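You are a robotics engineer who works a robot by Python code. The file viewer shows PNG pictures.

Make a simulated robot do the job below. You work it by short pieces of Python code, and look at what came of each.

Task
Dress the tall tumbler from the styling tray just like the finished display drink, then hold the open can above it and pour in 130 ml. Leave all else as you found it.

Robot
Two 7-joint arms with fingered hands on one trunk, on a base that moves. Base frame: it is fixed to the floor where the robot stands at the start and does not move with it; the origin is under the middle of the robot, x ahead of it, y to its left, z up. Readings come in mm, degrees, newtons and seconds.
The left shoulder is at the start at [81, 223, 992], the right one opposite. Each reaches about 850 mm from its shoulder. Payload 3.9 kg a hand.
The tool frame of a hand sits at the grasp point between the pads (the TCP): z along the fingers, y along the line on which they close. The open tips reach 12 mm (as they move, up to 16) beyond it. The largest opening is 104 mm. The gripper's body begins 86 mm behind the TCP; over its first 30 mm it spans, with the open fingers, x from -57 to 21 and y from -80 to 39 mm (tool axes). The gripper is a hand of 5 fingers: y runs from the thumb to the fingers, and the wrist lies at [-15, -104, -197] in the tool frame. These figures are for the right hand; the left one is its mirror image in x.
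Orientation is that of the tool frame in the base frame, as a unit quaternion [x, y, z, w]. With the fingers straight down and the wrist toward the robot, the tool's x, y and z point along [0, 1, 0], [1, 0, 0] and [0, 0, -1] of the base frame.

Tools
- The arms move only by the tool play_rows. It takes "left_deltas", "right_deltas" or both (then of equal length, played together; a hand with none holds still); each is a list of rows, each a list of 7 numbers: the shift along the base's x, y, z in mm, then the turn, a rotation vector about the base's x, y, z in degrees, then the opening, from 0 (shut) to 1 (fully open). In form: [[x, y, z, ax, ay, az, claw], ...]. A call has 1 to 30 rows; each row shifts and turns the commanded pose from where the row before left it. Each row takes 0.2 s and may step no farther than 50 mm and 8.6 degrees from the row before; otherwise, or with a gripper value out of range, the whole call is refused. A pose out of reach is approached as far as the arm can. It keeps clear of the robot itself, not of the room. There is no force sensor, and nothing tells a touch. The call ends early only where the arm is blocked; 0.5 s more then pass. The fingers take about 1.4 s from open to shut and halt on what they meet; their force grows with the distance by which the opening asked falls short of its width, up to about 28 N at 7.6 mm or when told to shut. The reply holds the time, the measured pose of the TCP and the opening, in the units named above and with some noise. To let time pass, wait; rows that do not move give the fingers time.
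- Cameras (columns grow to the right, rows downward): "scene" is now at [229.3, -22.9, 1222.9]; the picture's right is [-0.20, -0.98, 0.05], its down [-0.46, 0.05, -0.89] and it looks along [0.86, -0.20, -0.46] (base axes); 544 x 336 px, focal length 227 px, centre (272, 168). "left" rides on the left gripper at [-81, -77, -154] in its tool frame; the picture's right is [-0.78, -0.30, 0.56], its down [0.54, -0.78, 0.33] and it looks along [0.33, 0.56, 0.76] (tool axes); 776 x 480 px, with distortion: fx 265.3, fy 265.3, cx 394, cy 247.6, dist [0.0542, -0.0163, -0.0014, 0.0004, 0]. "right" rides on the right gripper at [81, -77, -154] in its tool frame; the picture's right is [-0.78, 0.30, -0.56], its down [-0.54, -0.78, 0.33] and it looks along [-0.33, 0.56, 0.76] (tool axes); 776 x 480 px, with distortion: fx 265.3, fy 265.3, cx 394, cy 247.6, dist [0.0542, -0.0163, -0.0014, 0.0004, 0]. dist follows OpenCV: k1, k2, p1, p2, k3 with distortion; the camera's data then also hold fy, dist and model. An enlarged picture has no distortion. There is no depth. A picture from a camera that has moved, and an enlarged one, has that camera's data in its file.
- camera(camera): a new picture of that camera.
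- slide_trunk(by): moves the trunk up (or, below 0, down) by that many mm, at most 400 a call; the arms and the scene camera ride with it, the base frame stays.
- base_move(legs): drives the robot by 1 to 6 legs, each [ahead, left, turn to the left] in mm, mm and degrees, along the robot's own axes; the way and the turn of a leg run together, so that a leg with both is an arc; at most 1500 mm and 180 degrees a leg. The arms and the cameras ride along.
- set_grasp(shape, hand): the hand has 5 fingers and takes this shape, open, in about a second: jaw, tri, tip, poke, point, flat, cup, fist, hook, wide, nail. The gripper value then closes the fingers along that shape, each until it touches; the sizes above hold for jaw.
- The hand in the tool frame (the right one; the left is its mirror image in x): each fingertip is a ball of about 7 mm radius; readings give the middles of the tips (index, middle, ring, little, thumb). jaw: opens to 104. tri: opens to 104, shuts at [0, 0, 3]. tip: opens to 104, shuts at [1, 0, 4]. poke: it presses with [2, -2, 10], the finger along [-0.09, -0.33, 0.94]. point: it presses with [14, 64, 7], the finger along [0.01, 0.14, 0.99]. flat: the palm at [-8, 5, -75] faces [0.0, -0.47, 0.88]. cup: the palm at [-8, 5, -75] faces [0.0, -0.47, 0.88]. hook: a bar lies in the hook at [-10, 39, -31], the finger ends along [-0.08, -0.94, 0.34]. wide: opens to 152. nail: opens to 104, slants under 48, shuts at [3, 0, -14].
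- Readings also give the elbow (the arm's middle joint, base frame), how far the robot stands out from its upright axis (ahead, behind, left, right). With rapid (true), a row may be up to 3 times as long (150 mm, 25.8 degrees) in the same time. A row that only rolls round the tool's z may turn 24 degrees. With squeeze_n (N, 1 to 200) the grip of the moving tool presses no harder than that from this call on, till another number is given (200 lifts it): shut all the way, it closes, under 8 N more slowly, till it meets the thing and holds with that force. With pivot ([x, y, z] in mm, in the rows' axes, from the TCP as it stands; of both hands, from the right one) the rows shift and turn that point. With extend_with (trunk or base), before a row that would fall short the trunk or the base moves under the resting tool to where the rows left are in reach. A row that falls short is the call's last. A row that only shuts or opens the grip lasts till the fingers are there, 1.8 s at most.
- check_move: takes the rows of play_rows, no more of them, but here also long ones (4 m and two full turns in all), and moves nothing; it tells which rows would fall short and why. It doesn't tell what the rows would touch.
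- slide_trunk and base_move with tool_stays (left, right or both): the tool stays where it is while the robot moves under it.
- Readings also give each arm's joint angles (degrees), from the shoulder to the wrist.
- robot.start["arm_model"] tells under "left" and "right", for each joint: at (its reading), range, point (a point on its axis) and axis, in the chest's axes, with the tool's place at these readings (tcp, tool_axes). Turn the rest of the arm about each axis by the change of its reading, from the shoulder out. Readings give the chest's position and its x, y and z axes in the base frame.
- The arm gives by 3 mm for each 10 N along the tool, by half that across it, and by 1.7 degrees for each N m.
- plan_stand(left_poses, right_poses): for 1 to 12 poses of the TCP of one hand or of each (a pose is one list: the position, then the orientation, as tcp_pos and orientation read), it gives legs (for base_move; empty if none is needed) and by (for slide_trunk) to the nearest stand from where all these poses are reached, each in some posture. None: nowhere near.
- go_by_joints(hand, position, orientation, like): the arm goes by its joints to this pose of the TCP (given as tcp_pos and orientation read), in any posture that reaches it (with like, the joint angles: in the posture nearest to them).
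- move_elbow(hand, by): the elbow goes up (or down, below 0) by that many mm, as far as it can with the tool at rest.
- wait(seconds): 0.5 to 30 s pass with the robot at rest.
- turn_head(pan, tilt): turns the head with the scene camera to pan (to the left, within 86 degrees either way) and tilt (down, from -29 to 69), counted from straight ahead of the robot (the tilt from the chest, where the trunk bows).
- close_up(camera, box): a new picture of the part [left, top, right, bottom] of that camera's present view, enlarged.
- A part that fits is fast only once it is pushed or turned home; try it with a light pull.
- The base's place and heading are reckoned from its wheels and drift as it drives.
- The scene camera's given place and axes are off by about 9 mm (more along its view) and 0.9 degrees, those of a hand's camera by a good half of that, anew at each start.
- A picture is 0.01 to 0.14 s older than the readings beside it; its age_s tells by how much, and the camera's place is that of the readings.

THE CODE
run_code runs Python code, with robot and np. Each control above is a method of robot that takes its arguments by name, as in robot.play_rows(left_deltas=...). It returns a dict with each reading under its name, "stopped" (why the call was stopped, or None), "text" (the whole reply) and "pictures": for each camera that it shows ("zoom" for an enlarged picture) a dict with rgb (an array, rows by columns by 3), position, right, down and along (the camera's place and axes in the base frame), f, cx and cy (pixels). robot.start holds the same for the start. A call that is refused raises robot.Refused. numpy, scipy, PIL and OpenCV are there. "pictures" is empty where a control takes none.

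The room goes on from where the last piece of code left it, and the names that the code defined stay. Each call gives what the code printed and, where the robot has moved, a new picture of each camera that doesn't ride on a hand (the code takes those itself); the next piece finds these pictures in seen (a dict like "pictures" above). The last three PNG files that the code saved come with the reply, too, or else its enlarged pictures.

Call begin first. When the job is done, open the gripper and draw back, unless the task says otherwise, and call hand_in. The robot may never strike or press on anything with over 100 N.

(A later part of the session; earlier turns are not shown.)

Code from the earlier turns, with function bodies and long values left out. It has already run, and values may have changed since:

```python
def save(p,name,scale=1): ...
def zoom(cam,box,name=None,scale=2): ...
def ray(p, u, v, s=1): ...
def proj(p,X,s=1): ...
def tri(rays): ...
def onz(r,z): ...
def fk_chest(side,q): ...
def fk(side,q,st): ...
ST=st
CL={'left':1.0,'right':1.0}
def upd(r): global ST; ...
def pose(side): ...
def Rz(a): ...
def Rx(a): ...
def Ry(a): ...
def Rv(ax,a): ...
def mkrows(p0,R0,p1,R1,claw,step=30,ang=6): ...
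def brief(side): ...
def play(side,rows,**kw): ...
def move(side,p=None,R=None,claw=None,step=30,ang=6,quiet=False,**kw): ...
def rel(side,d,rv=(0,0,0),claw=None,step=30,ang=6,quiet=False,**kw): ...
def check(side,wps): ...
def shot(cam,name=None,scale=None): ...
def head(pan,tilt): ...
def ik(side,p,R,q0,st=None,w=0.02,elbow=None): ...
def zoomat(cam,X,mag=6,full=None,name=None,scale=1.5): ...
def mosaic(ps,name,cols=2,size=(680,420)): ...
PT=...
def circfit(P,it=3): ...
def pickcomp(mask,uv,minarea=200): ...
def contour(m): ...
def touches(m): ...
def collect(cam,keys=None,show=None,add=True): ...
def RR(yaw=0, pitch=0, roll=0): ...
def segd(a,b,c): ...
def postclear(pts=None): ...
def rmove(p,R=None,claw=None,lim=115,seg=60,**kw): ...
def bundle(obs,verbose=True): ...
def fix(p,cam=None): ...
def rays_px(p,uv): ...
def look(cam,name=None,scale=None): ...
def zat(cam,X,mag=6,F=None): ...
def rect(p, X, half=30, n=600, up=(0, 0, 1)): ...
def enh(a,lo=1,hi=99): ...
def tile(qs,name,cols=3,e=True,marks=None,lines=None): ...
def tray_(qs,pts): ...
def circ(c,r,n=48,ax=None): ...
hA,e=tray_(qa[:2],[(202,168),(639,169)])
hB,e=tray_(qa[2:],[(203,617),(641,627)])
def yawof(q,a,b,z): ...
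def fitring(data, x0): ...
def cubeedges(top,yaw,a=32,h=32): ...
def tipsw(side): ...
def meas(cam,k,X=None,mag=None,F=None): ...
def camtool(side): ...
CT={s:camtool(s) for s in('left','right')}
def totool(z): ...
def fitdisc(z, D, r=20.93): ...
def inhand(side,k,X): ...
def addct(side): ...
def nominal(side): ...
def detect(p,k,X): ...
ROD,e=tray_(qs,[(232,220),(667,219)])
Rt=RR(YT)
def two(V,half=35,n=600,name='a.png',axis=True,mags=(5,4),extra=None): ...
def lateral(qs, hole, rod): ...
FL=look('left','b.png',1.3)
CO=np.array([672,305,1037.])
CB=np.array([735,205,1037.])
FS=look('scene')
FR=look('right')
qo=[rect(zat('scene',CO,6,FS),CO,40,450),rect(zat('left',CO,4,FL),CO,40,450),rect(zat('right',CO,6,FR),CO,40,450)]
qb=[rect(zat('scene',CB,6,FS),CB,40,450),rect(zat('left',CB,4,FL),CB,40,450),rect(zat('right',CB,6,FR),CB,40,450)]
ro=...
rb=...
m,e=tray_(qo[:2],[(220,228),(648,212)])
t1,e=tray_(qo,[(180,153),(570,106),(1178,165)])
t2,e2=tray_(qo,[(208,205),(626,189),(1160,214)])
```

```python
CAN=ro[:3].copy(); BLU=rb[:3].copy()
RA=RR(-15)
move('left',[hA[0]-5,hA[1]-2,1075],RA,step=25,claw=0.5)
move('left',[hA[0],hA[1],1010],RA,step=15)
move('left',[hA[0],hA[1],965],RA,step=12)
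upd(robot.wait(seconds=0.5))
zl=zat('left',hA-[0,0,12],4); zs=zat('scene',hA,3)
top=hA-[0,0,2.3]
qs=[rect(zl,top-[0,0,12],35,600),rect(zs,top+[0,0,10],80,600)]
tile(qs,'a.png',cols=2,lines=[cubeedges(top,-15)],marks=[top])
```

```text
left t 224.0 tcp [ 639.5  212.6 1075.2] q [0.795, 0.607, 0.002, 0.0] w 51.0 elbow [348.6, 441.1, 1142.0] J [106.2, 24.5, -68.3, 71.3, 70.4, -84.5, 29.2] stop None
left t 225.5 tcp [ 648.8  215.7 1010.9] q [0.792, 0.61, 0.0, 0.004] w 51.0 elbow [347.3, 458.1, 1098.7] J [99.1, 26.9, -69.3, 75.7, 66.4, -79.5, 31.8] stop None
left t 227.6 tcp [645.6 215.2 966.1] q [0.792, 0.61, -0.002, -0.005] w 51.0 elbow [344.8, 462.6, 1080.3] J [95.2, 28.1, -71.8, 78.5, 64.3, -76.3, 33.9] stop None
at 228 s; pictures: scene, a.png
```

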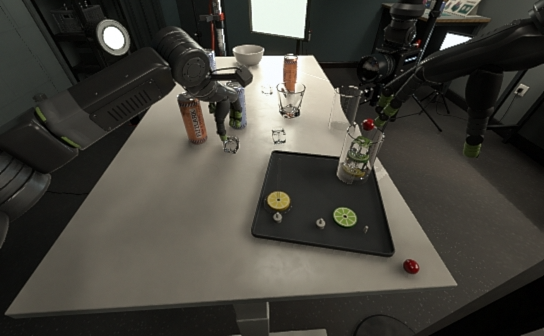

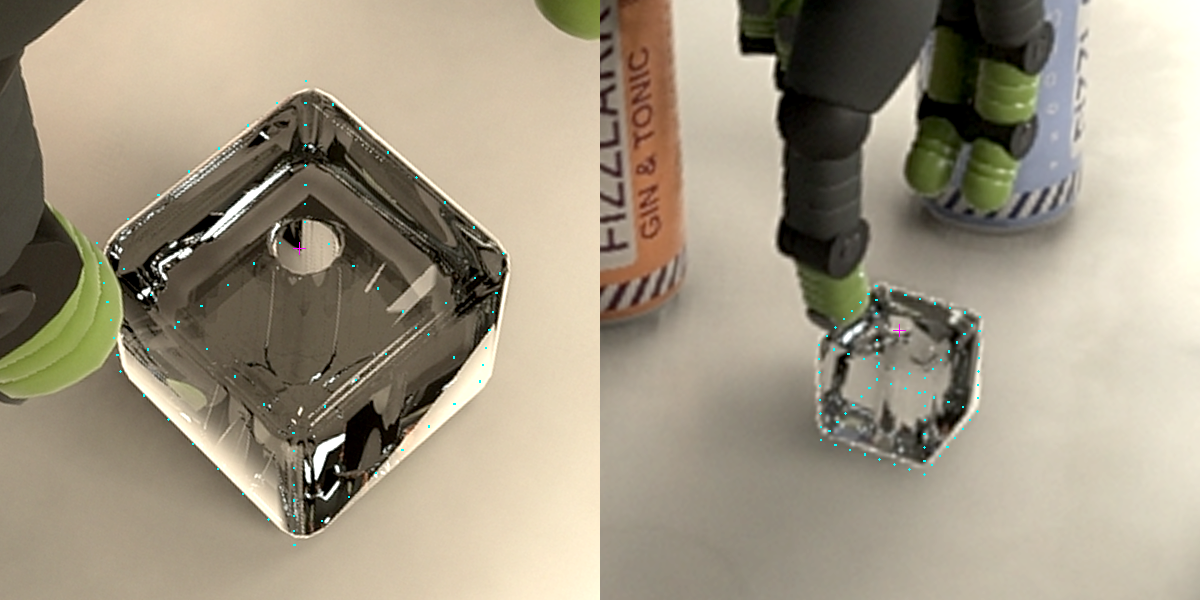

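```python
topA=onz(ray(qs[0],306,246),top[2]); print(topA)
move('left',[topA[0],topA[1],940],RA,step=10)
move('left',[topA[0],topA[1],923.5],RA,step=6)
play('left',[[0,0,0,0,0,0,0.0]],squeeze_n=8); brief('left'); print(ST['left_fingertips'])
zl0=zat('left',topA-[0,0,12],3); p0,R0=pose('left')
rel('left',[0,0,20],step=7)
upd(robot.wait(seconds=1)); brief('left'); print(ST['left_fingertips'])
p,R=pose('left'); top=p+R@R0.T@(topA-p0)
zl=zat('left',top-[0,0,12],3); zs=zat('scene',top,6)
qs=[rect(zl0,topA-[0,0,12],35,450),rect(zl,top-[0,0,12],35,450),rect(zs,top-[0,0,12],35,450)]
tile(qs,'a.png',cols=3,marks=[top])
```

```text
[646.4 214.3 933.4]
left t 229.1 tcp [645.4 213.2 939. ] q [0.795, 0.607, 0.0, 0.001] w 51.0 elbow [341.7, 467.0, 1065.1] J [92.2, 28.9, -72.2, 80.0, 62.3, -73.4, 34.6] stop None
left t 230.1 tcp [647.4 215.8 923. ] q [0.792, 0.61, 0.002, 0.001] w 51.0 elbow [341.8, 468.3, 1056.5] J [90.6, 29.2, -72.6, 80.5, 60.5, -72.0, 35.6] stop None
left t 231.9 tcp [647.5 215.9 923. ] q [0.792, 0.61, 0.002, 0.001] w 30.0 elbow [341.8, 468.3, 1056.5] J [90.6, 29.2, -72.6, 80.5, 60.5, -72.0, 35.6] stop None
[[-9.1, 20.8, 4.2], [9.4, 21.7, 4.3], [24.9, -8.1, -61.4], [35.7, -7.5, -65.5], [0.5, -25.4, 3.1]]
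left t 233.0 tcp [647.1 214.5 943. ] q [0.792, 0.61, 0.002, 0.001] w 29.9 elbow [339.9, 467.8, 1069.6] J [92.5, 28.9, -72.7, 79.7, 62.1, -73.1, 35.0] stop None
left t 234.0 tcp [647.3 214.6 943. ] q [0.792, 0.61, 0.002, 0.001] w 29.9 elbow [339.9, 467.8, 1069.6] J [92.5, 29.0, -72.6, 79.7, 62.1, -73.1, 35.0] stop None
[[-9.1, 20.8, 4.2], [9.4, 21.7, 4.3], [25.8, -4.7, -64.7], [36.4, -4.3, -70.6], [0.5, -25.4, 3.1]]
at 234 s; pictures: scene, a.png
```

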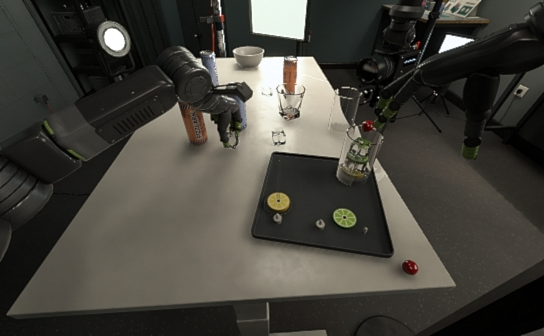

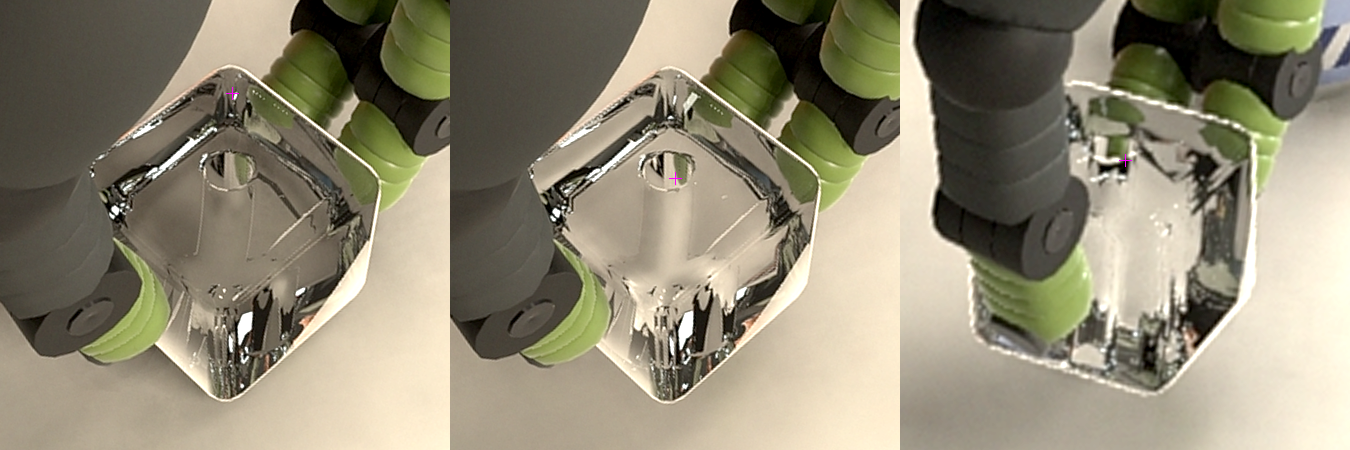

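```python
def toolpt(q,u,v,ztool):
    o,d=ray(q,u%q['rgb'].shape[0],v%q['rgb'].shape[0]); side=q['cam']; p,R=pose(side)
    ot=CT[side][0]; dt=R.T@d
    return ot+dt*(ztool-ot[2])/dt[2]
CTC=toolpt(qs[1],667,171,-10.6); print(CTC)
RODL=np.array([458.3,90.3,1027.5])
move('left',[640,212,1075],RA,step=20)
move('left',RODL+[0,0,52]-Rt@CTC,Rt,step=20)
upd(robot.wait(seconds=0.5))
qs=two(ROD+[0,0,20],half=45,n=650)
```

```text
[ -0.8  -0.7 -10.6]
left t 236.0 tcp [ 639.5  211.  1077.1] q [0.793, 0.61, -0.001, -0.001] w 29.4 elbow [347.9, 441.5, 1140.8] J [106.5, 24.2, -68.5, 71.1, 70.6, -84.9, 29.8] stop None
left t 238.7 tcp [ 459.3   89.7 1068.3] q [0.967, 0.256, -0.001, 0.001] w 30.1 elbow [347.3, 444.5, 1115.1] J [100.0, 24.0, -60.2, 100.1, 87.8, -84.3, 16.3] stop None
at 239 s; pictures: scene, a.png
```

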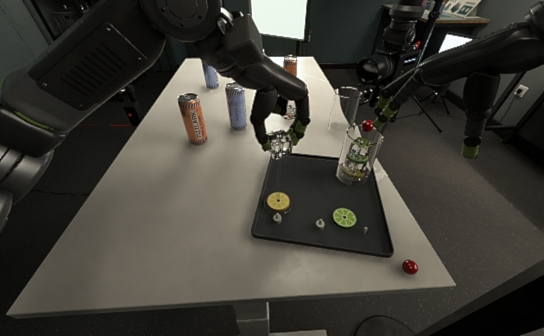

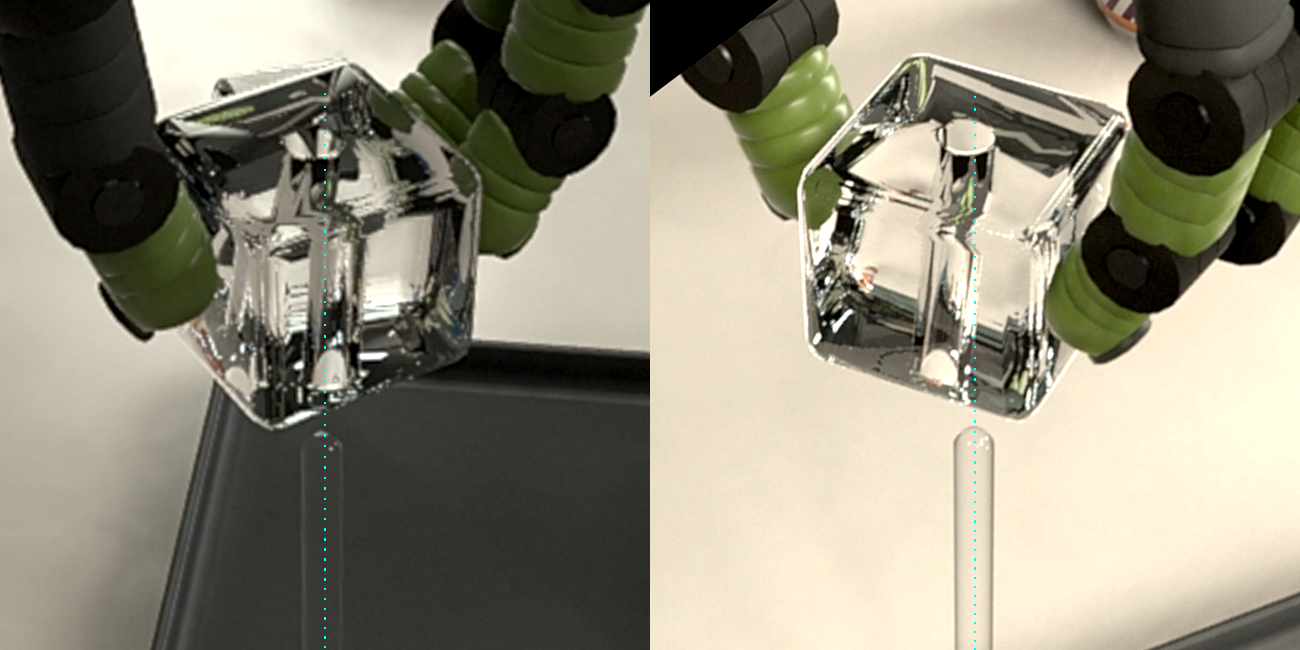

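```python
off=lateral(qs,[(313,142),(965,137)],[(322,470),(974,470)])
H,e=tray_(qs,[(313,142),(965,137)]); print(H,e)
tile(qs,'b.png',cols=2,lines=[cubeedges(H,-60)])
rel('left',[-off[0],-off[1],-(H[2]-32-ROD[2]-3)],step=6); upd(robot.wait(seconds=0.5))
qs=two(ROD+[0,0,8],half=40,n=650)
```

```text
hole [457.76  91.28] rod [458.36  90.12] off [-0.6   1.16]
[ 457.8   91.3 1081.1] [0. 0.]
left t 240.3 tcp [ 459.8   89.4 1052.9] q [0.967, 0.256, 0.0, 0.001] w 30.1 elbow [350.2, 445.5, 1105.2] J [98.2, 24.5, -60.9, 101.4, 86.3, -83.1, 16.6] stop None
at 241 s; pictures: scene, b.png, a.png
```

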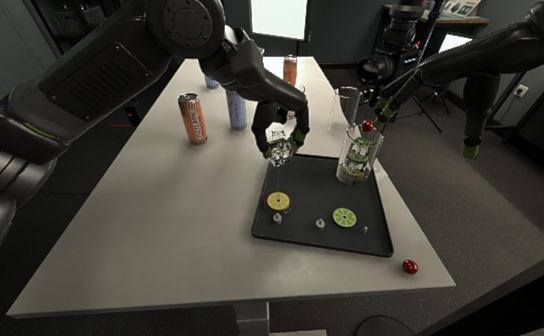

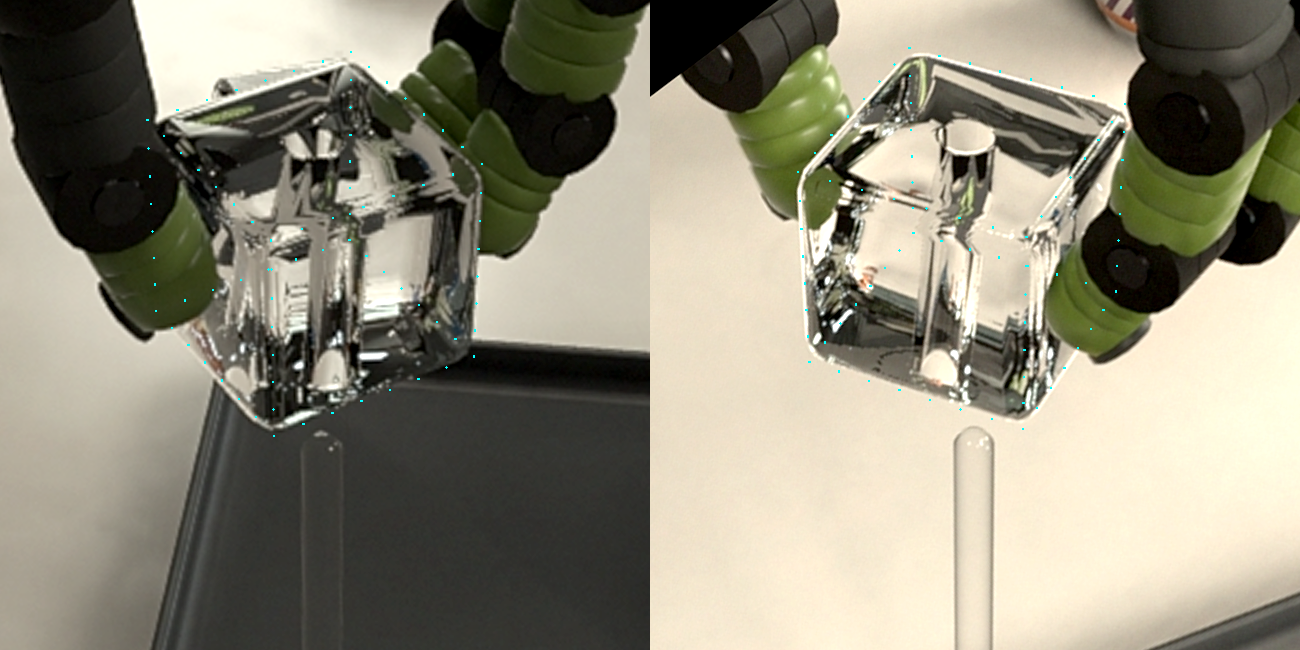

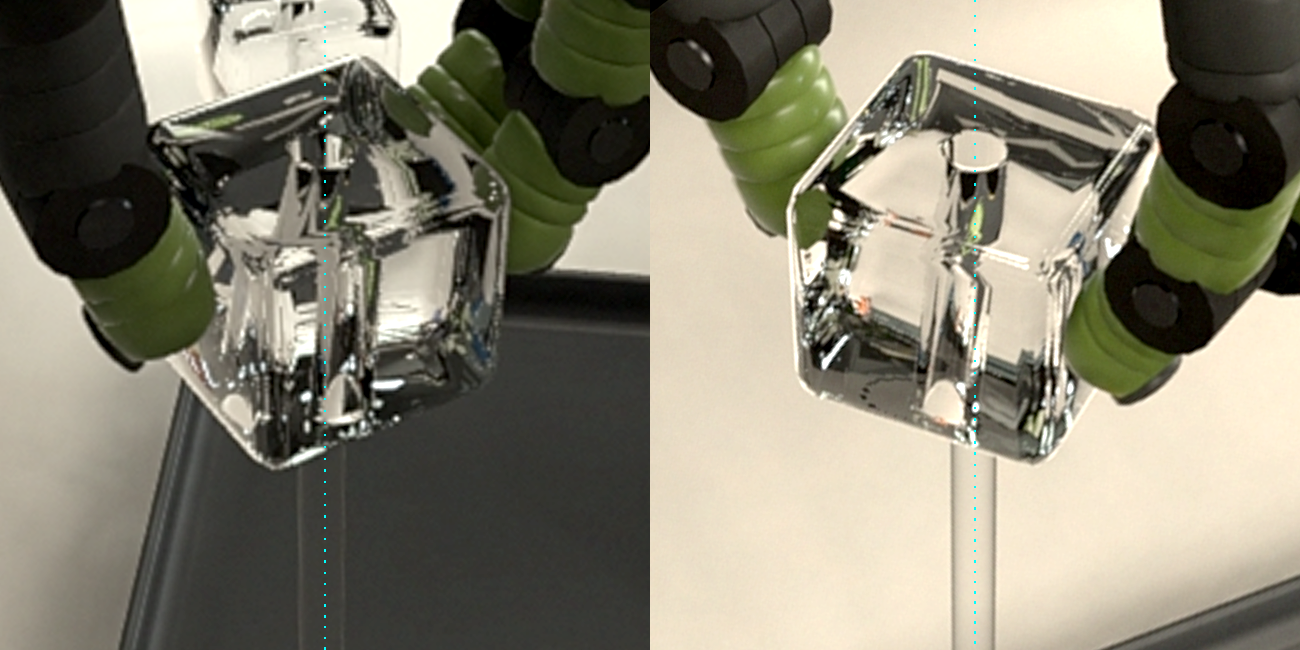

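```python
rel('left',[0,0,-16],step=3); upd(robot.wait(seconds=0.5))
p,R=pose('left'); top=p+R@CTC
qs=two(ROD+[0,0,-10],half=45,n=450,extra='left')
tile(qs,'a.png',cols=3,marks=[top]); print(ST['left_fingertips'])
```

```text
left t 242.4 tcp [ 460.8   90.2 1035.6] q [0.967, 0.256, 0.0, 0.001] w 30.1 elbow [345.9, 449.1, 1096.0] J [96.8, 25.5, -62.5, 102.8, 85.3, -81.2, 16.7] stop None
[[-9.1, 20.8, 4.2], [9.4, 21.7, 4.3], [24.9, -4.4, -64.5], [36.4, -4.3, -70.6], [0.4, -25.2, 2.5]]
at 243 s; pictures: scene, a.png
```

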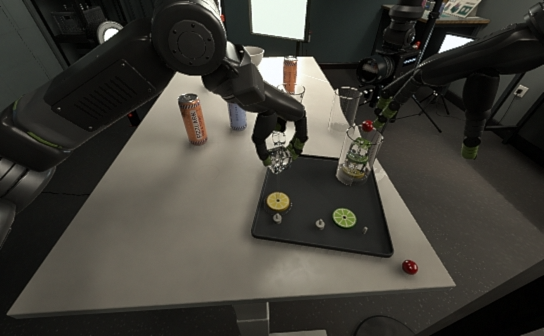

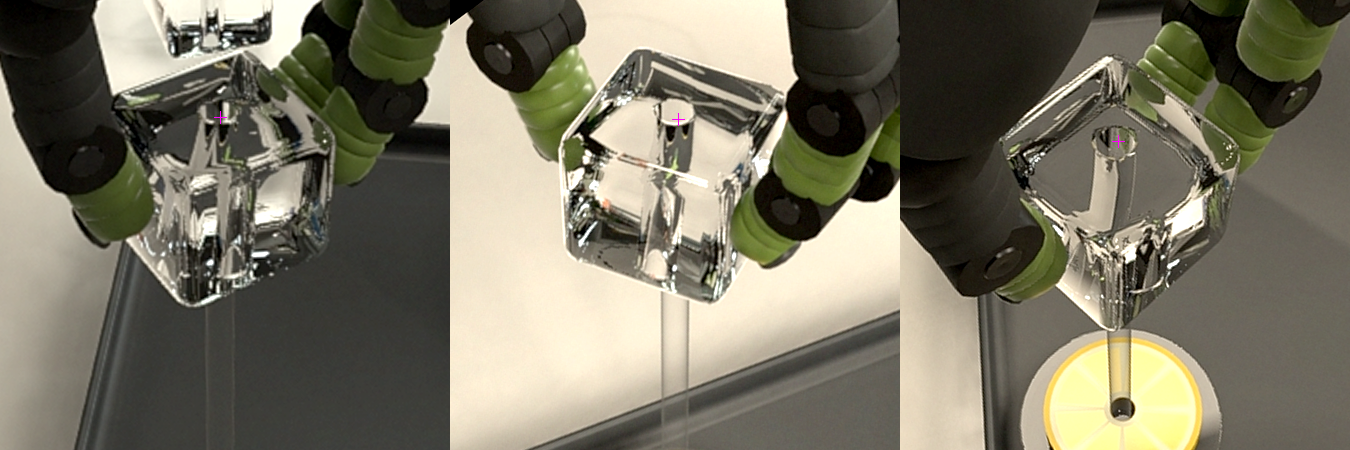

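```python
rel('left',[0,0,-32],step=5); upd(robot.wait(seconds=0.5))
q1=two(ROD+[0,0,-25],half=60,n=450,mags=(4,3))
rel('left',[0,0,-30],step=5); upd(robot.wait(seconds=0.5))
q2=two(ROD+[0,0,-45],half=75,n=450,mags=(3,3))
tile(q1+q2,'a.png',cols=2,lines=[np.array([ROD+[0,0,h] for h in np.arange(-110,1,5.)])])
```

```text
left t 244.7 tcp [ 459.1   89.8 1002.9] q [0.967, 0.256, 0.0, 0.001] w 30.0 elbow [346.4, 456.2, 1075.1] J [93.2, 26.5, -64.1, 105.3, 82.1, -78.7, 17.0] stop None
left t 246.8 tcp [458.3  88.7 972.9] q [0.967, 0.256, 0.0, 0.001] w 29.7 elbow [343.5, 461.0, 1057.0] J [89.9, 27.5, -65.5, 107.1, 79.0, -76.4, 17.1] stop None
at 247 s; pictures: scene, a.png
```

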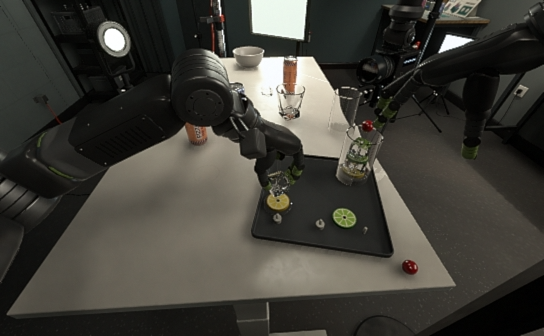

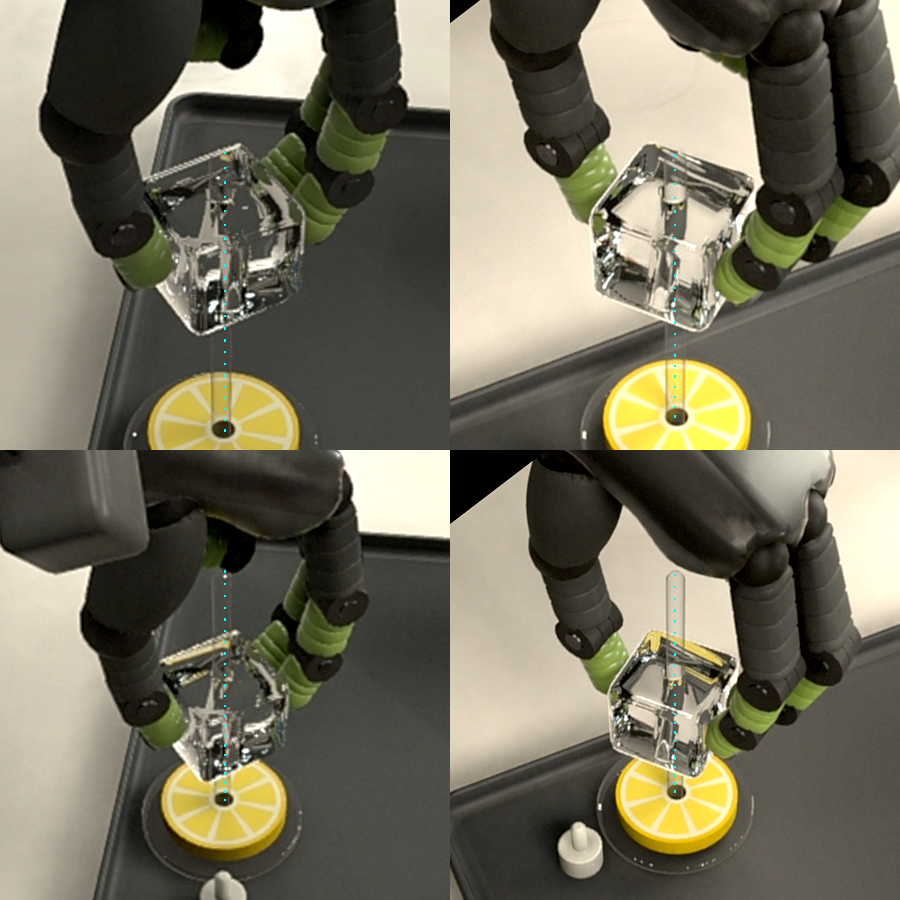

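```python
rel('left',[0,0,-10],step=4)
play('left',[[0,0,0,0,0,0,0.48]]); upd(robot.wait(seconds=0.5))
rel('left',[0,0,110],step=12)
qs=two(ROD+[0,0,-60],half=75,n=600,mags=(3,3))
```

```text
left t 248.2 tcp [460.6  89.7 963.5] q [0.967, 0.256, 0.0, 0.0] w 29.7 elbow [340.3, 460.9, 1053.8] J [88.8, 27.7, -66.1, 107.4, 78.0, -75.7, 16.9] stop None
left t 252.9 tcp [ 460.5   89.5 1073.7] q [0.967, 0.256, 0.0, 0.001] w 49.4 elbow [353.8, 443.2, 1115.8] J [101.6, 23.8, -60.5, 99.0, 88.9, -84.4, 16.2] stop None
at 253 s; pictures: scene, a.png
```

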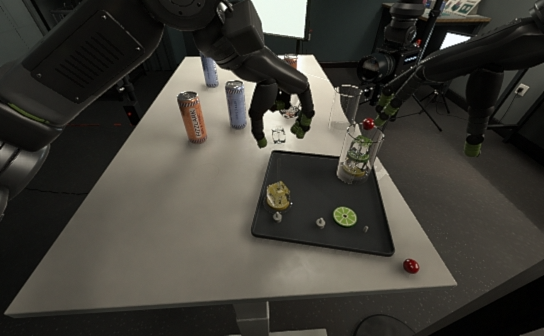

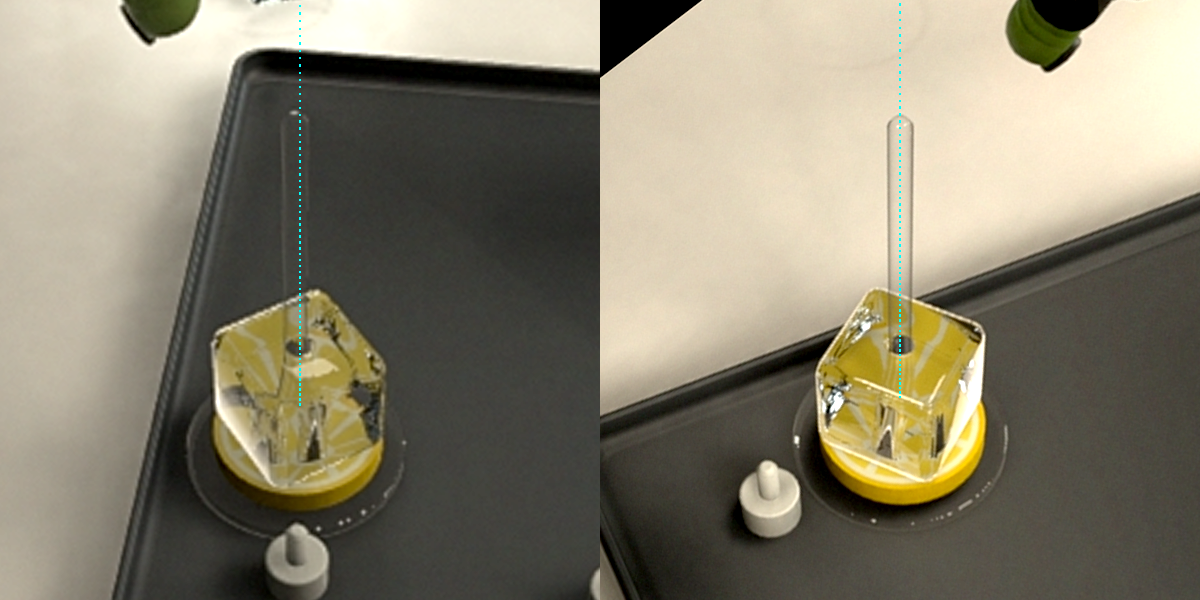

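```python
LI=PT['lime']
qs=[rect(zat('scene',LI,4),LI,65,600),rect(zat('right',LI,2.5),LI,65,600)]
tile(qs,'a.png',cols=2)
for th in (-25,-10,10,20):
    for side in ('left','right'):
        q,ep,er,pts=ik(side,np.array([LI[0],LI[1],897]),RR(th),ST[side+'_joint angles']); print(th,side,q,round(ep,1),round(er,1),pts[3],pts[5],postclear(pts) if side=='right' else '')
check('right',[([424,-41,1080],RR(10)),([424,-41,980],RR(10)),([424,-41,897],RR(10))])
```

```text
-25 left [ 87.3   1.1 -79.2 103.1  47.  -91.2  70.8] 0.0 0.0 [ 368.7  311.5 1031.9] [ 335.7   16.6 1094.3] 
-25 right [-53.1 146.8  60.3 130.8  68.2 -83.4 123. ] 0.0 0.0 [ 296.4 -286.7 1216.8] [ 323.1  -10.7 1094.3] (150, 70)
-10 left [  88.7   -3.2  -80.9  100.5   45.7 -100.    85.3] 0.0 0.0 [ 367.9  286.7 1039.7] [ 323.8   -8.2 1094.3] 
-10 right [-52.8 140.7  59.4 133.6  62.2 -75.4 108.7] 0.0 0.0 [ 279.2 -316.  1208.1] [ 318.7  -37.8 1094.3] (127, 66)
10 left [  97.9   -8.8  -88.9   94.    55.8 -104.2  107.9] 0.0 0.0 [ 365.7  254.9 1088.9] [ 318.6  -44.5 1094.3] 
10 right [-51.7 132.9  57.2 134.2  59.4 -61.5  86.6] 0.0 0.0 [ 252.5 -350.2 1196.8] [ 323.9  -74.1 1094.2] (111, 75)
20 left [ 101.9  -11.9  -92.3   89.6   62.4 -105.5  117.7] 0.0 0.0 [ 360.4  237.4 1109.9] [ 320.7  -62.8 1094.3] 
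20 right [-51.4 129.6  56.3 133.2  61.3 -54.3  73.6] 0.0 0.0 [ 240.2 -363.6 1190.5] [ 331.1  -90.9 1094.2] (110, 79)
every row is in reach
right fingertips at the last pose, as now bent (base frame): [[480.0, -23.0, 894.0], [484.0, -39.0, 893.0], [487.0, -56.0, 897.0], [487.0, -71.0, 916.0], [365.0, -49.0, 895.0]]
at 253 s; pictures: scene, a.png
```

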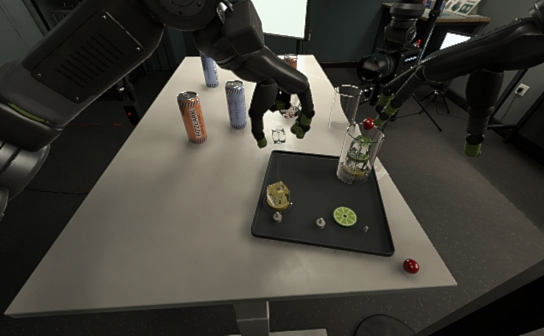

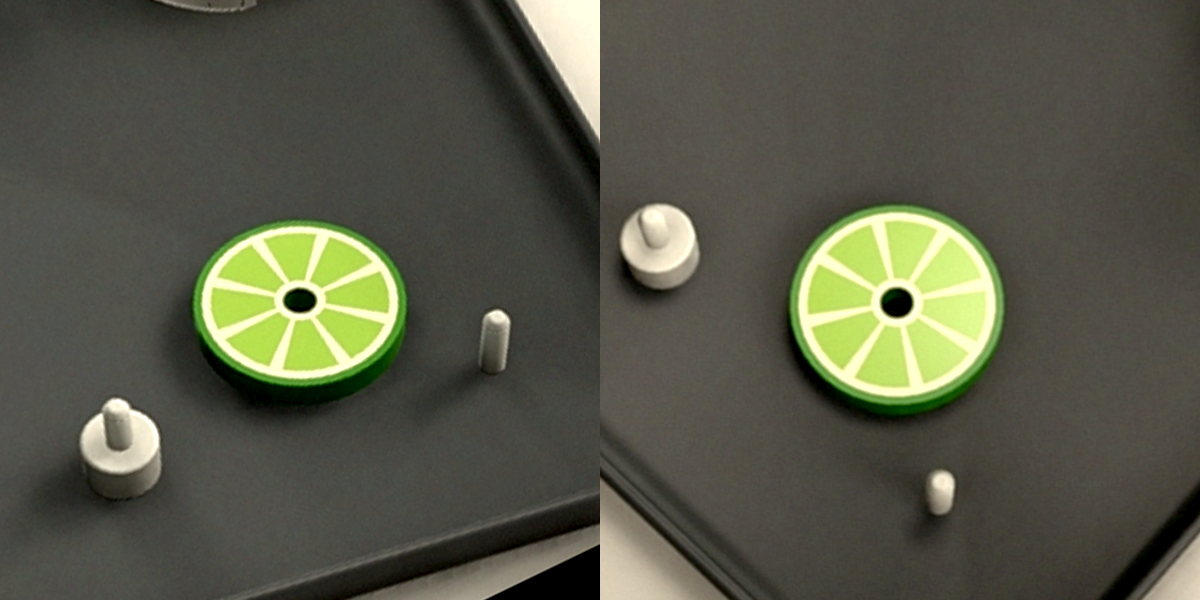

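```python
P1,e=tray_(qs,[(117,402),(652,212)]); P2,e2=tray_(qs,[(496,313),(940,477)]); print(P1,P2,e,e2)
for P in (P1,P2): d=P-LI; print(np.degrees(np.arctan2(d[1],d[0])),np.linalg.norm(d[:2]))
rmove([470,-215,1170],RR(20,0))
upd(robot.set_grasp(shape='nail',hand='left')); CL['left']=1.0
play('left',[[0,0,0,0,0,0,0.485]],squeeze_n=200)
RL=RR(-25)
check('left',[([424,-41,1085],RL),([424,-41,980],RL),([424,-41,897],RL)])
```

```text
[405.9   9.6 929.9] [393.6 -71.6 924.8] [0.1 0.1] [0.2 0.2]
109.70173073014125 53.93933539688702
-134.953418586763 43.05708696643101
right t 256.4 tcp [ 471.5 -216.1 1169.4] q [0.574, 0.819, -0.002, 0.001] w 103.8 elbow [113.2, -379.5, 1276.6] J [-7.5, 125.6, 40.3, 94.4, 122.6, -69.1, 7.4] stop None
post (135, 172)
every row is in reach
left fingertips at the last pose, as now bent (base frame): [[452.0, -54.0, 909.0], [424.0, -31.0, 944.0], [428.0, -15.0, 953.0], [432.0, -4.0, 958.0], [393.0, -27.0, 910.0]]
at 259 s; pictures: scene
```

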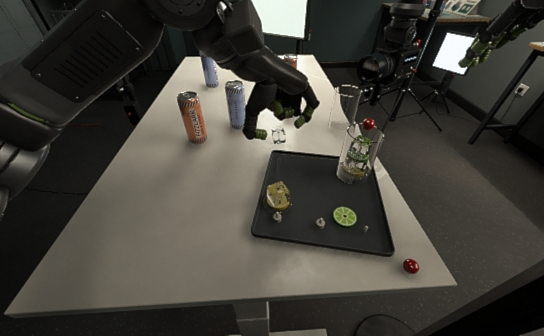

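```python
LI=np.array([424.07,-41.14,911.5])
move('left',[430,20,1085],RR(-40),step=25)
move('left',[422,-40,1075],RL,step=25)
move('left',[LI[0],LI[1],980],RL,step=15)
ct,nt,zl=inhand('left','lime',LI)
p,R=pose('left')
rel('left',R@[ct[0]+1,ct[1],0]+[0,0,-(ct[2]-12)],step=12)
ct,nt,zl=inhand('left','lime',LI)
look('left','a.png',1.3);
```

```text
left t 260.6 tcp [ 430.    20.4 1085.4] q [0.905, 0.426, 0.001, 0.0] w 50.7 elbow [360.3, 376.7, 1160.0] J [109.3, 12.3, -66.1, 101.0, 78.2, -89.6, 49.1] stop None
left t 261.7 tcp [ 420.7  -40.6 1074.8] q [0.845, 0.535, -0.003, 0.001] w 50.7 elbow [358.7, 308.6, 1179.6] J [112.7, 0.6, -71.5, 94.5, 72.6, -93.6, 67.5] stop None
left t 263.5 tcp [424.8 -39.4 980.3] q [0.844, 0.537, 0.002, -0.003] w 50.7 elbow [367.7, 316.0, 1130.9] J [104.2, 1.9, -80.0, 101.1, 63.4, -88.4, 73.2] stop None
world [422.81 -42.45 913.93] tilt [0.2  0.28] tool [-3.21 -1.06 66.02] [0.57 0.02] e 0.06
left t 264.9 tcp [422.1 -41.7 924.7] q [0.844, 0.537, 0.002, -0.002] w 50.7 elbow [373.5, 316.7, 1102.3] J [100.1, 1.9, -85.4, 103.4, 57.8, -85.3, 76.8] stop None
world [422.39 -41.46 912.93] tilt [-0.1   0.17] tool [ 0.35  0.26 12.05] [ 0.41 -0.19] e 0.07
at 265 s; pictures: scene, a.png
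```

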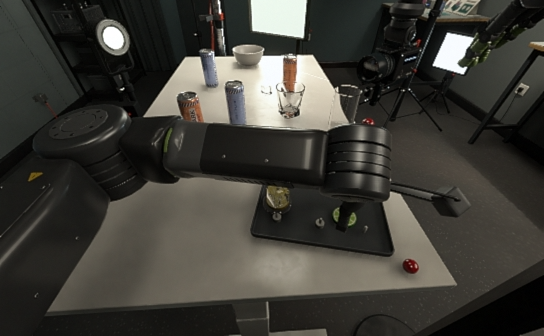

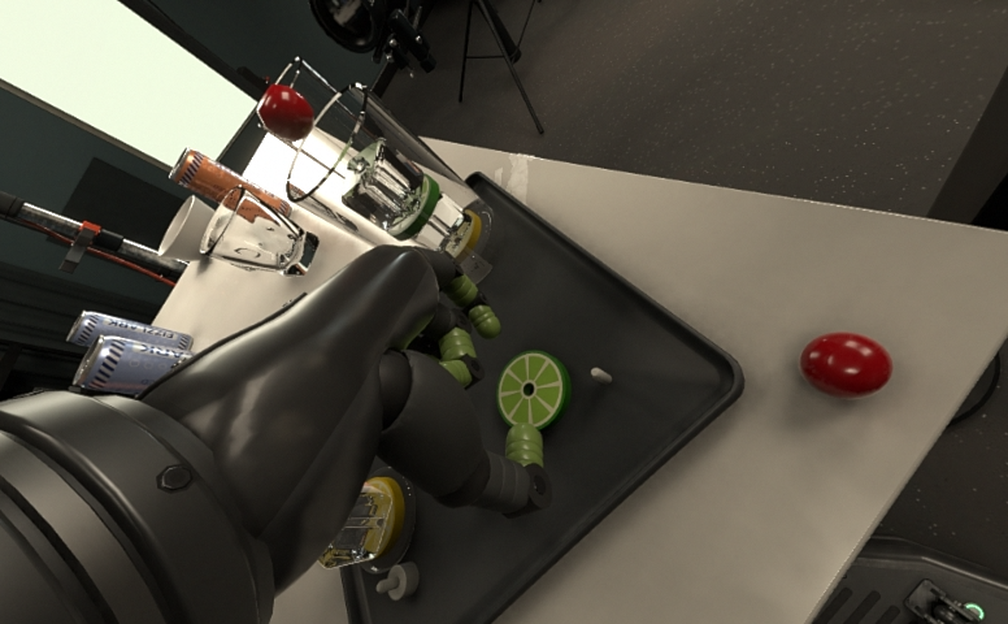

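```python
zd=zat('left',[551,-88,985],2.2); tile([rect(zd,[551,-88,985],90,800)],'b.png',cols=1,e=False)
LI=np.array([422.4,-41.5,912.9])
p,R=pose('left')
rel('left',R@[ct[0]+1,ct[1],0]+[0,0,-(ct[2]+2)],step=5)
ct,nt,zl=inhand('left','lime',LI)
rel('left',R@[ct[0]+1,ct[1],0]+[0,0,-(ct[2]+9)],step=3)
ct,nt,zl=inhand('left','lime',LI)
for i in range(4):
    z0=ct[2]
    rel('left',[0,0,-1.6],quiet=True); upd(robot.wait(seconds=0.5)); print(ST['left_tcp_pos'],[ST['left_fingertips'][j] for j in (0,4)]); ct,nt,zl=inhand('left','lime',LI)
    if (z0-ct[2]<0.5 and ct[2]<-11.5) or ct[2]<-13: break
tile([rect(zl,LI,45,600)],'a.png',cols=1)
```

```text
left t 265.9 tcp [424.1 -42.  913.3] q [0.844, 0.537, 0.002, -0.003] w 50.7 elbow [374.5, 319.9, 1094.6] J [98.8, 2.2, -86.5, 103.5, 56.3, -84.5, 77.1] stop None
world [422.51 -41.69 913.75] tilt [-0.   0.2] tool [-1.45 -0.97 -0.93] [ 0.56 -0.17] e 1.00
left t 266.9 tcp [422.2 -41.9 904.8] q [0.844, 0.537, 0.002, -0.003] w 50.7 elbow [374.1, 319.2, 1087.7] J [98.0, 2.2, -87.3, 103.9, 55.3, -84.1, 77.7] stop None
world [423.76 -42.01 912.91] tilt [-0.44  0.23] tool [-0.66  0.7  -8.75] [ 0.27 -0.49] e 0.08
[422.1, -40.6, 903.8] [[-0.7, 31.9, -12.2], [0.4, -33.6, -13.6]]
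world [423.03 -41.73 912.66] tilt [-0.44  0.14] tool [ -0.64   0.89 -10.33] [ 0.12 -0.54] e 0.08
[421.7, -41.4, 900.8] [[-0.7, 31.9, -12.2], [0.4, -33.6, -13.6]]
world [423.72 -41.55 912.77] tilt [-0.35  0.16] tool [ -0.69   0.84 -12.7 ] [ 0.26 -0.45] e 0.08
[421.7, -41.4, 900.4] [[0.3, 33.2, -11.7], [0.4, -33.6, -13.6]]
world [423.79 -41.53 912.84] tilt [-1.22  0.28] tool [ -0.65   0.9  -13.07] [-0.   -1.29] e 0.28
at 270 s; pictures: scene, b.png, a.png
```

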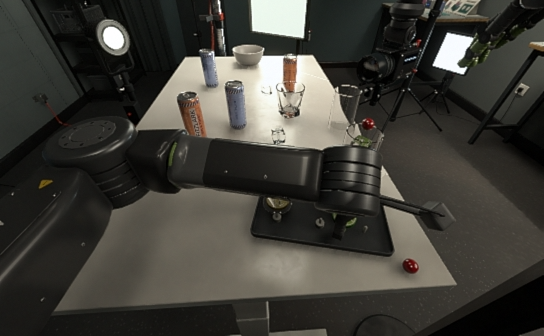

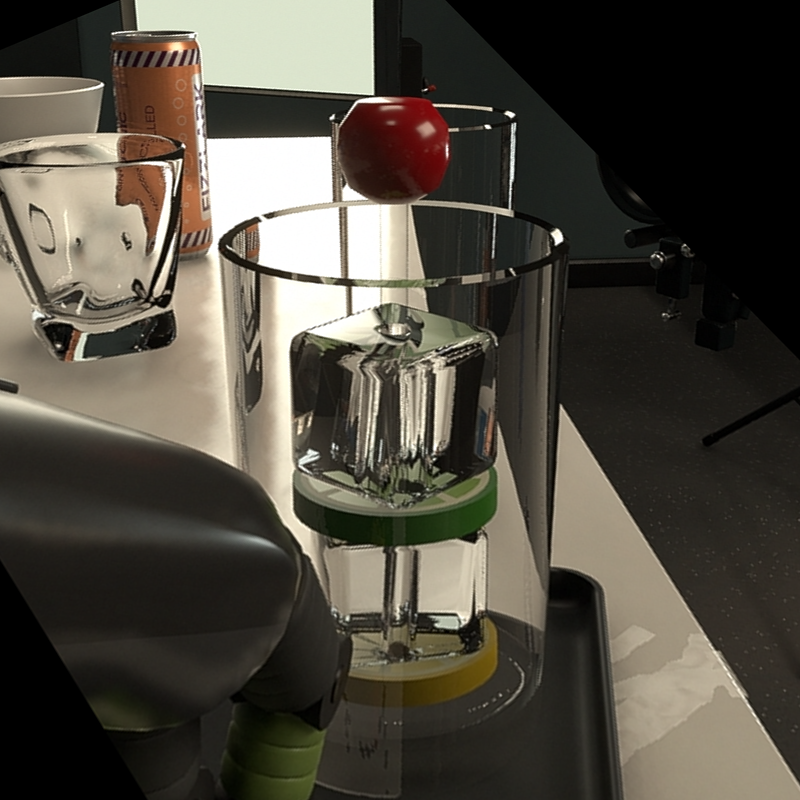

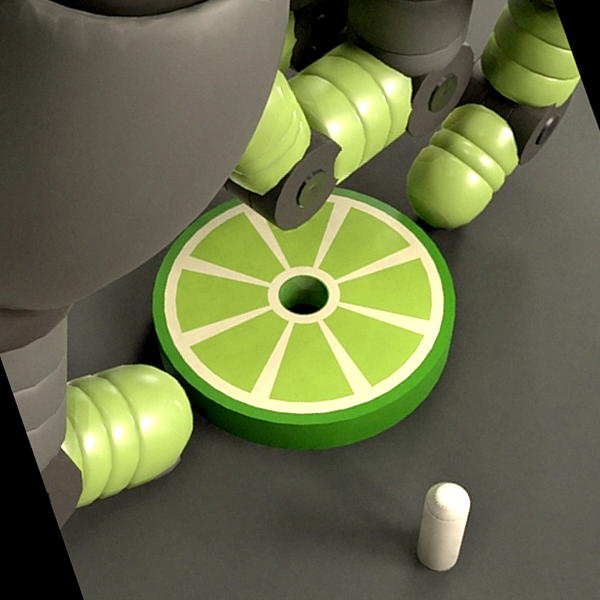

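```python
rel('left',[0,0,-1.5],quiet=True)
play('left',[[0,0,0,0,0,0,0.0]],squeeze_n=5); brief('left'); print(ST['left_fingertips'])
ct,nt,zl=inhand('left','lime',LI)
rel('left',[0,0,12],step=6)
for i in range(2):
    p,R=pose('left'); print(ST['left_fingertips'])
    ct,nt,zl=inhand('left','lime',p+R@[-1,0.8,-14.4])
    if i==0: upd(robot.wait(seconds=1.5))
tile([rect(zl,p+R@ct,45,600)],'a.png',cols=1)
```

```text
left t 271.3 tcp [423.2 -41.1 897.4] q [0.844, 0.537, 0.002, -0.001] w 42.5 elbow [372.7, 319.3, 1085.3] J [97.3, 2.3, -87.9, 104.0, 54.4, -83.8, 78.0] stop None
[[-0.7, 28.3, -14.7], [9.4, -3.4, -48.2], [24.7, -7.4, -56.2], [36.6, -8.3, -63.1], [-0.6, -28.4, -14.7]]
world [422.19 -41.11 912.88] tilt [0.33 0.19] tool [ -0.94   0.08 -15.44] [0.54 0.23] e 0.32
left t 272.2 tcp [422.2 -41.2 908.6] q [0.844, 0.537, 0.002, -0.001] w 41.9 elbow [373.5, 317.3, 1091.2] J [98.2, 2.3, -86.5, 104.0, 55.7, -84.8, 77.4] stop None
[[-0.7, 28.3, -14.7], [9.3, -2.8, -56.0], [24.6, -5.5, -63.2], [35.7, -6.2, -69.9], [-2.1, -29.4, -14.3]]
world [422.35 -42.   924.69] tilt [-0.2  -0.29] tool [ -1.14   0.37 -15.44] [-0.05 -0.1 ] e 0.35
[[-0.7, 28.3, -14.7], [9.7, -2.1, -57.1], [25.6, -6.0, -63.9], [36.7, -5.9, -69.2], [-2.1, -29.4, -14.3]]
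world [422.48 -41.99 924.61] tilt [-0.41 -0.5 ] tool [ -1.11   0.39 -15.46] [-0.34 -0.2 ] e 0.39
at 274 s; pictures: scene, a.png
```

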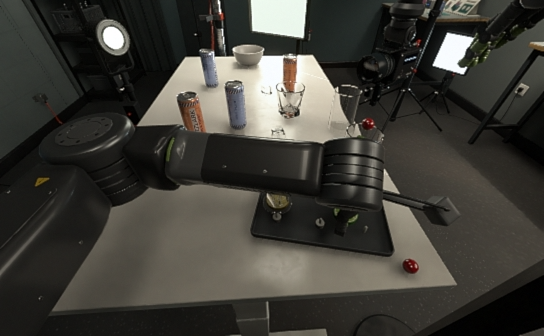

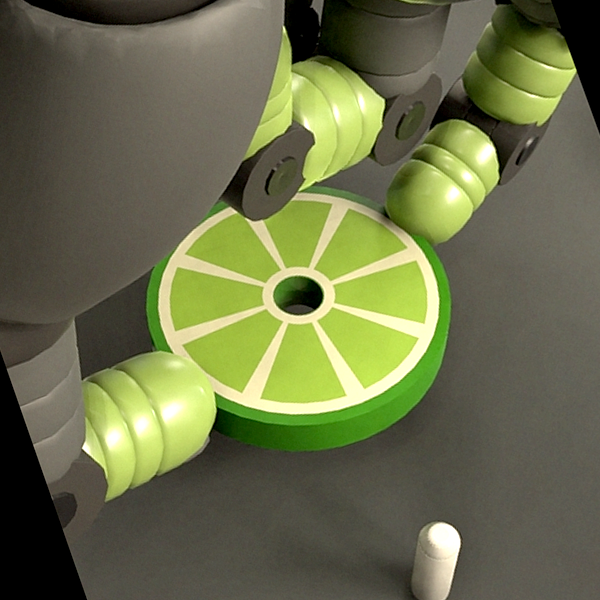

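```python
CTL=ct.copy()
move('left',[420,-38,1065],RL,step=20)
move('left',[435,30,1068],RR(-45),step=20)
move('left',RODL+[0,0,7+26]-Rt@CTL,Rt,step=15)
rmove([425,-105,1105],RR(50,0))
upd(robot.wait(seconds=0.5))
qs=two(ROD+[0,0,8],half=40,n=600)
```

```text
left t 275.9 tcp [ 420.6  -38.7 1067. ] q [0.843, 0.538, -0.001, 0.001] w 41.5 elbow [362.9, 309.6, 1176.3] J [111.8, 0.8, -72.1, 95.8, 71.6, -93.5, 68.5] stop None
left t 277.7 tcp [ 434.4   31.7 1067. ] q [0.923, 0.385, -0.001, -0.001] w 41.5 elbow [361.2, 395.8, 1146.4] J [106.7, 15.7, -67.2, 102.8, 79.3, -85.6, 43.1] stop None
left t 279.3 tcp [ 457.4   90.3 1044.5] q [0.967, 0.257, -0.002, -0.002] w 41.5 elbow [348.1, 448.7, 1104.2] J [99.0, 25.7, -62.9, 102.3, 87.3, -81.4, 16.9] stop None
right t 282.1 tcp [ 425.3 -105.2 1103.7] q [0.342, 0.94, 0.0, -0.002] w 103.8 elbow [135.5, -386.0, 1259.5] J [-16.5, 123.7, 48.2, 110.1, 130.9, -59.6, -8.4] stop None
post (158, 138)
at 283 s; pictures: scene, a.png
```

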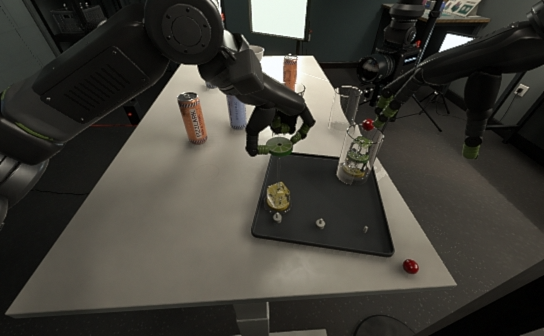

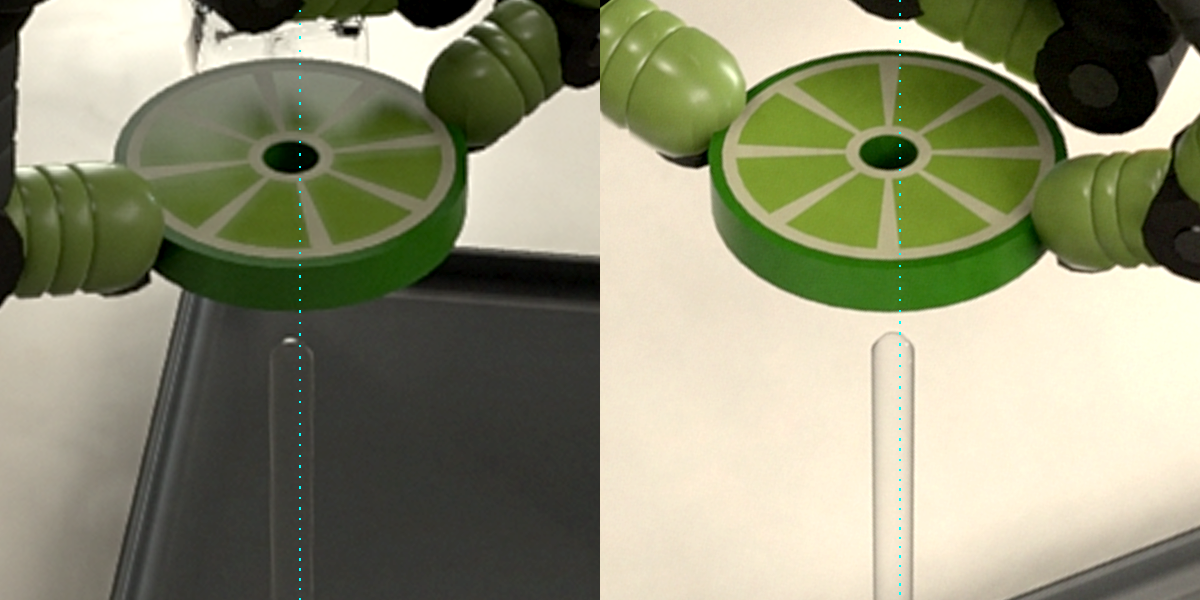

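```python
off=lateral(qs,[(290.5,157),(888.5,152)],[(292,380),(893,380)])
H,e=tray_(qs,[(290.5,157),(888.5,152)]); T,e2=tray_(qs,[(292,342),(893,338)]); print(H,T,e,e2)
ROD=T.copy()
rel('left',[-off[0],-off[1],-(H[2]-7-T[2]-3)],step=6); upd(robot.wait(seconds=0.5))
qs=two(ROD+[0,0,-5],half=35,n=500)
```

```text
hole [457.33  90.93] rod [457.84  90.79] off [-0.51  0.14]
[ 457.3   91.  1062.6] [ 457.9   90.7 1031. ] [0.1 0.1] [0.2 0.2]
left t 283.7 tcp [ 460.5   91.2 1022.8] q [0.967, 0.256, 0.002, 0.0] w 41.5 elbow [345.8, 452.6, 1088.0] J [96.6, 26.4, -64.1, 104.2, 84.6, -79.6, 17.2] stop None
at 284 s; pictures: scene, a.png
```

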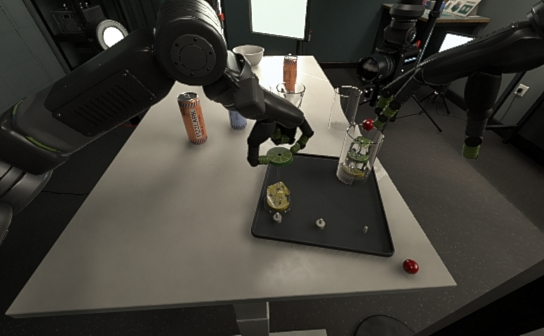

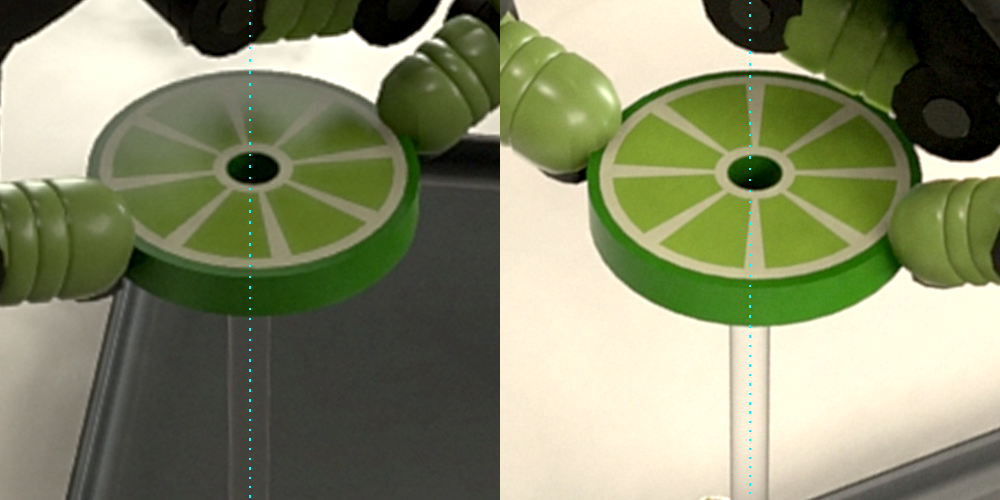

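```python
off=lateral(qs,[(253,169),(755,172)],[(249.5,340),(750,340)])
rel('left',[-0.7*off[0],-0.7*off[1],-1],quiet=True)
rel('left',[0,0,-11],step=3); upd(robot.wait(seconds=0.5))
p,R=pose('left'); ct,nt,zl=inhand('left','lime',p+R@CTL)
if abs(ct[2]-CTL[2])<1.2 and np.linalg.norm(nt[:2])<0.06:
    rel('left',[0,0,-10],step=3)
qs=two(ROD+[0,0,-8],half=35,n=500)
```

```text
hole [458.4   90.29] rod [457.91  90.78] off [ 0.48 -0.5 ]
left t 285.9 tcp [ 459.3   90.8 1011.3] q [0.966, 0.257, 0.002, 0.0] w 41.5 elbow [346.0, 454.6, 1084.0] J [95.3, 26.8, -64.6, 105.2, 83.5, -78.7, 17.3] stop None
world [ 456.22   90.77 1029.74] tilt [ 1.31 -1.14] tool [ -2.49  -1.32 -18.09] [0.77 1.71] e 0.72
at 286 s; pictures: scene, a.png
```

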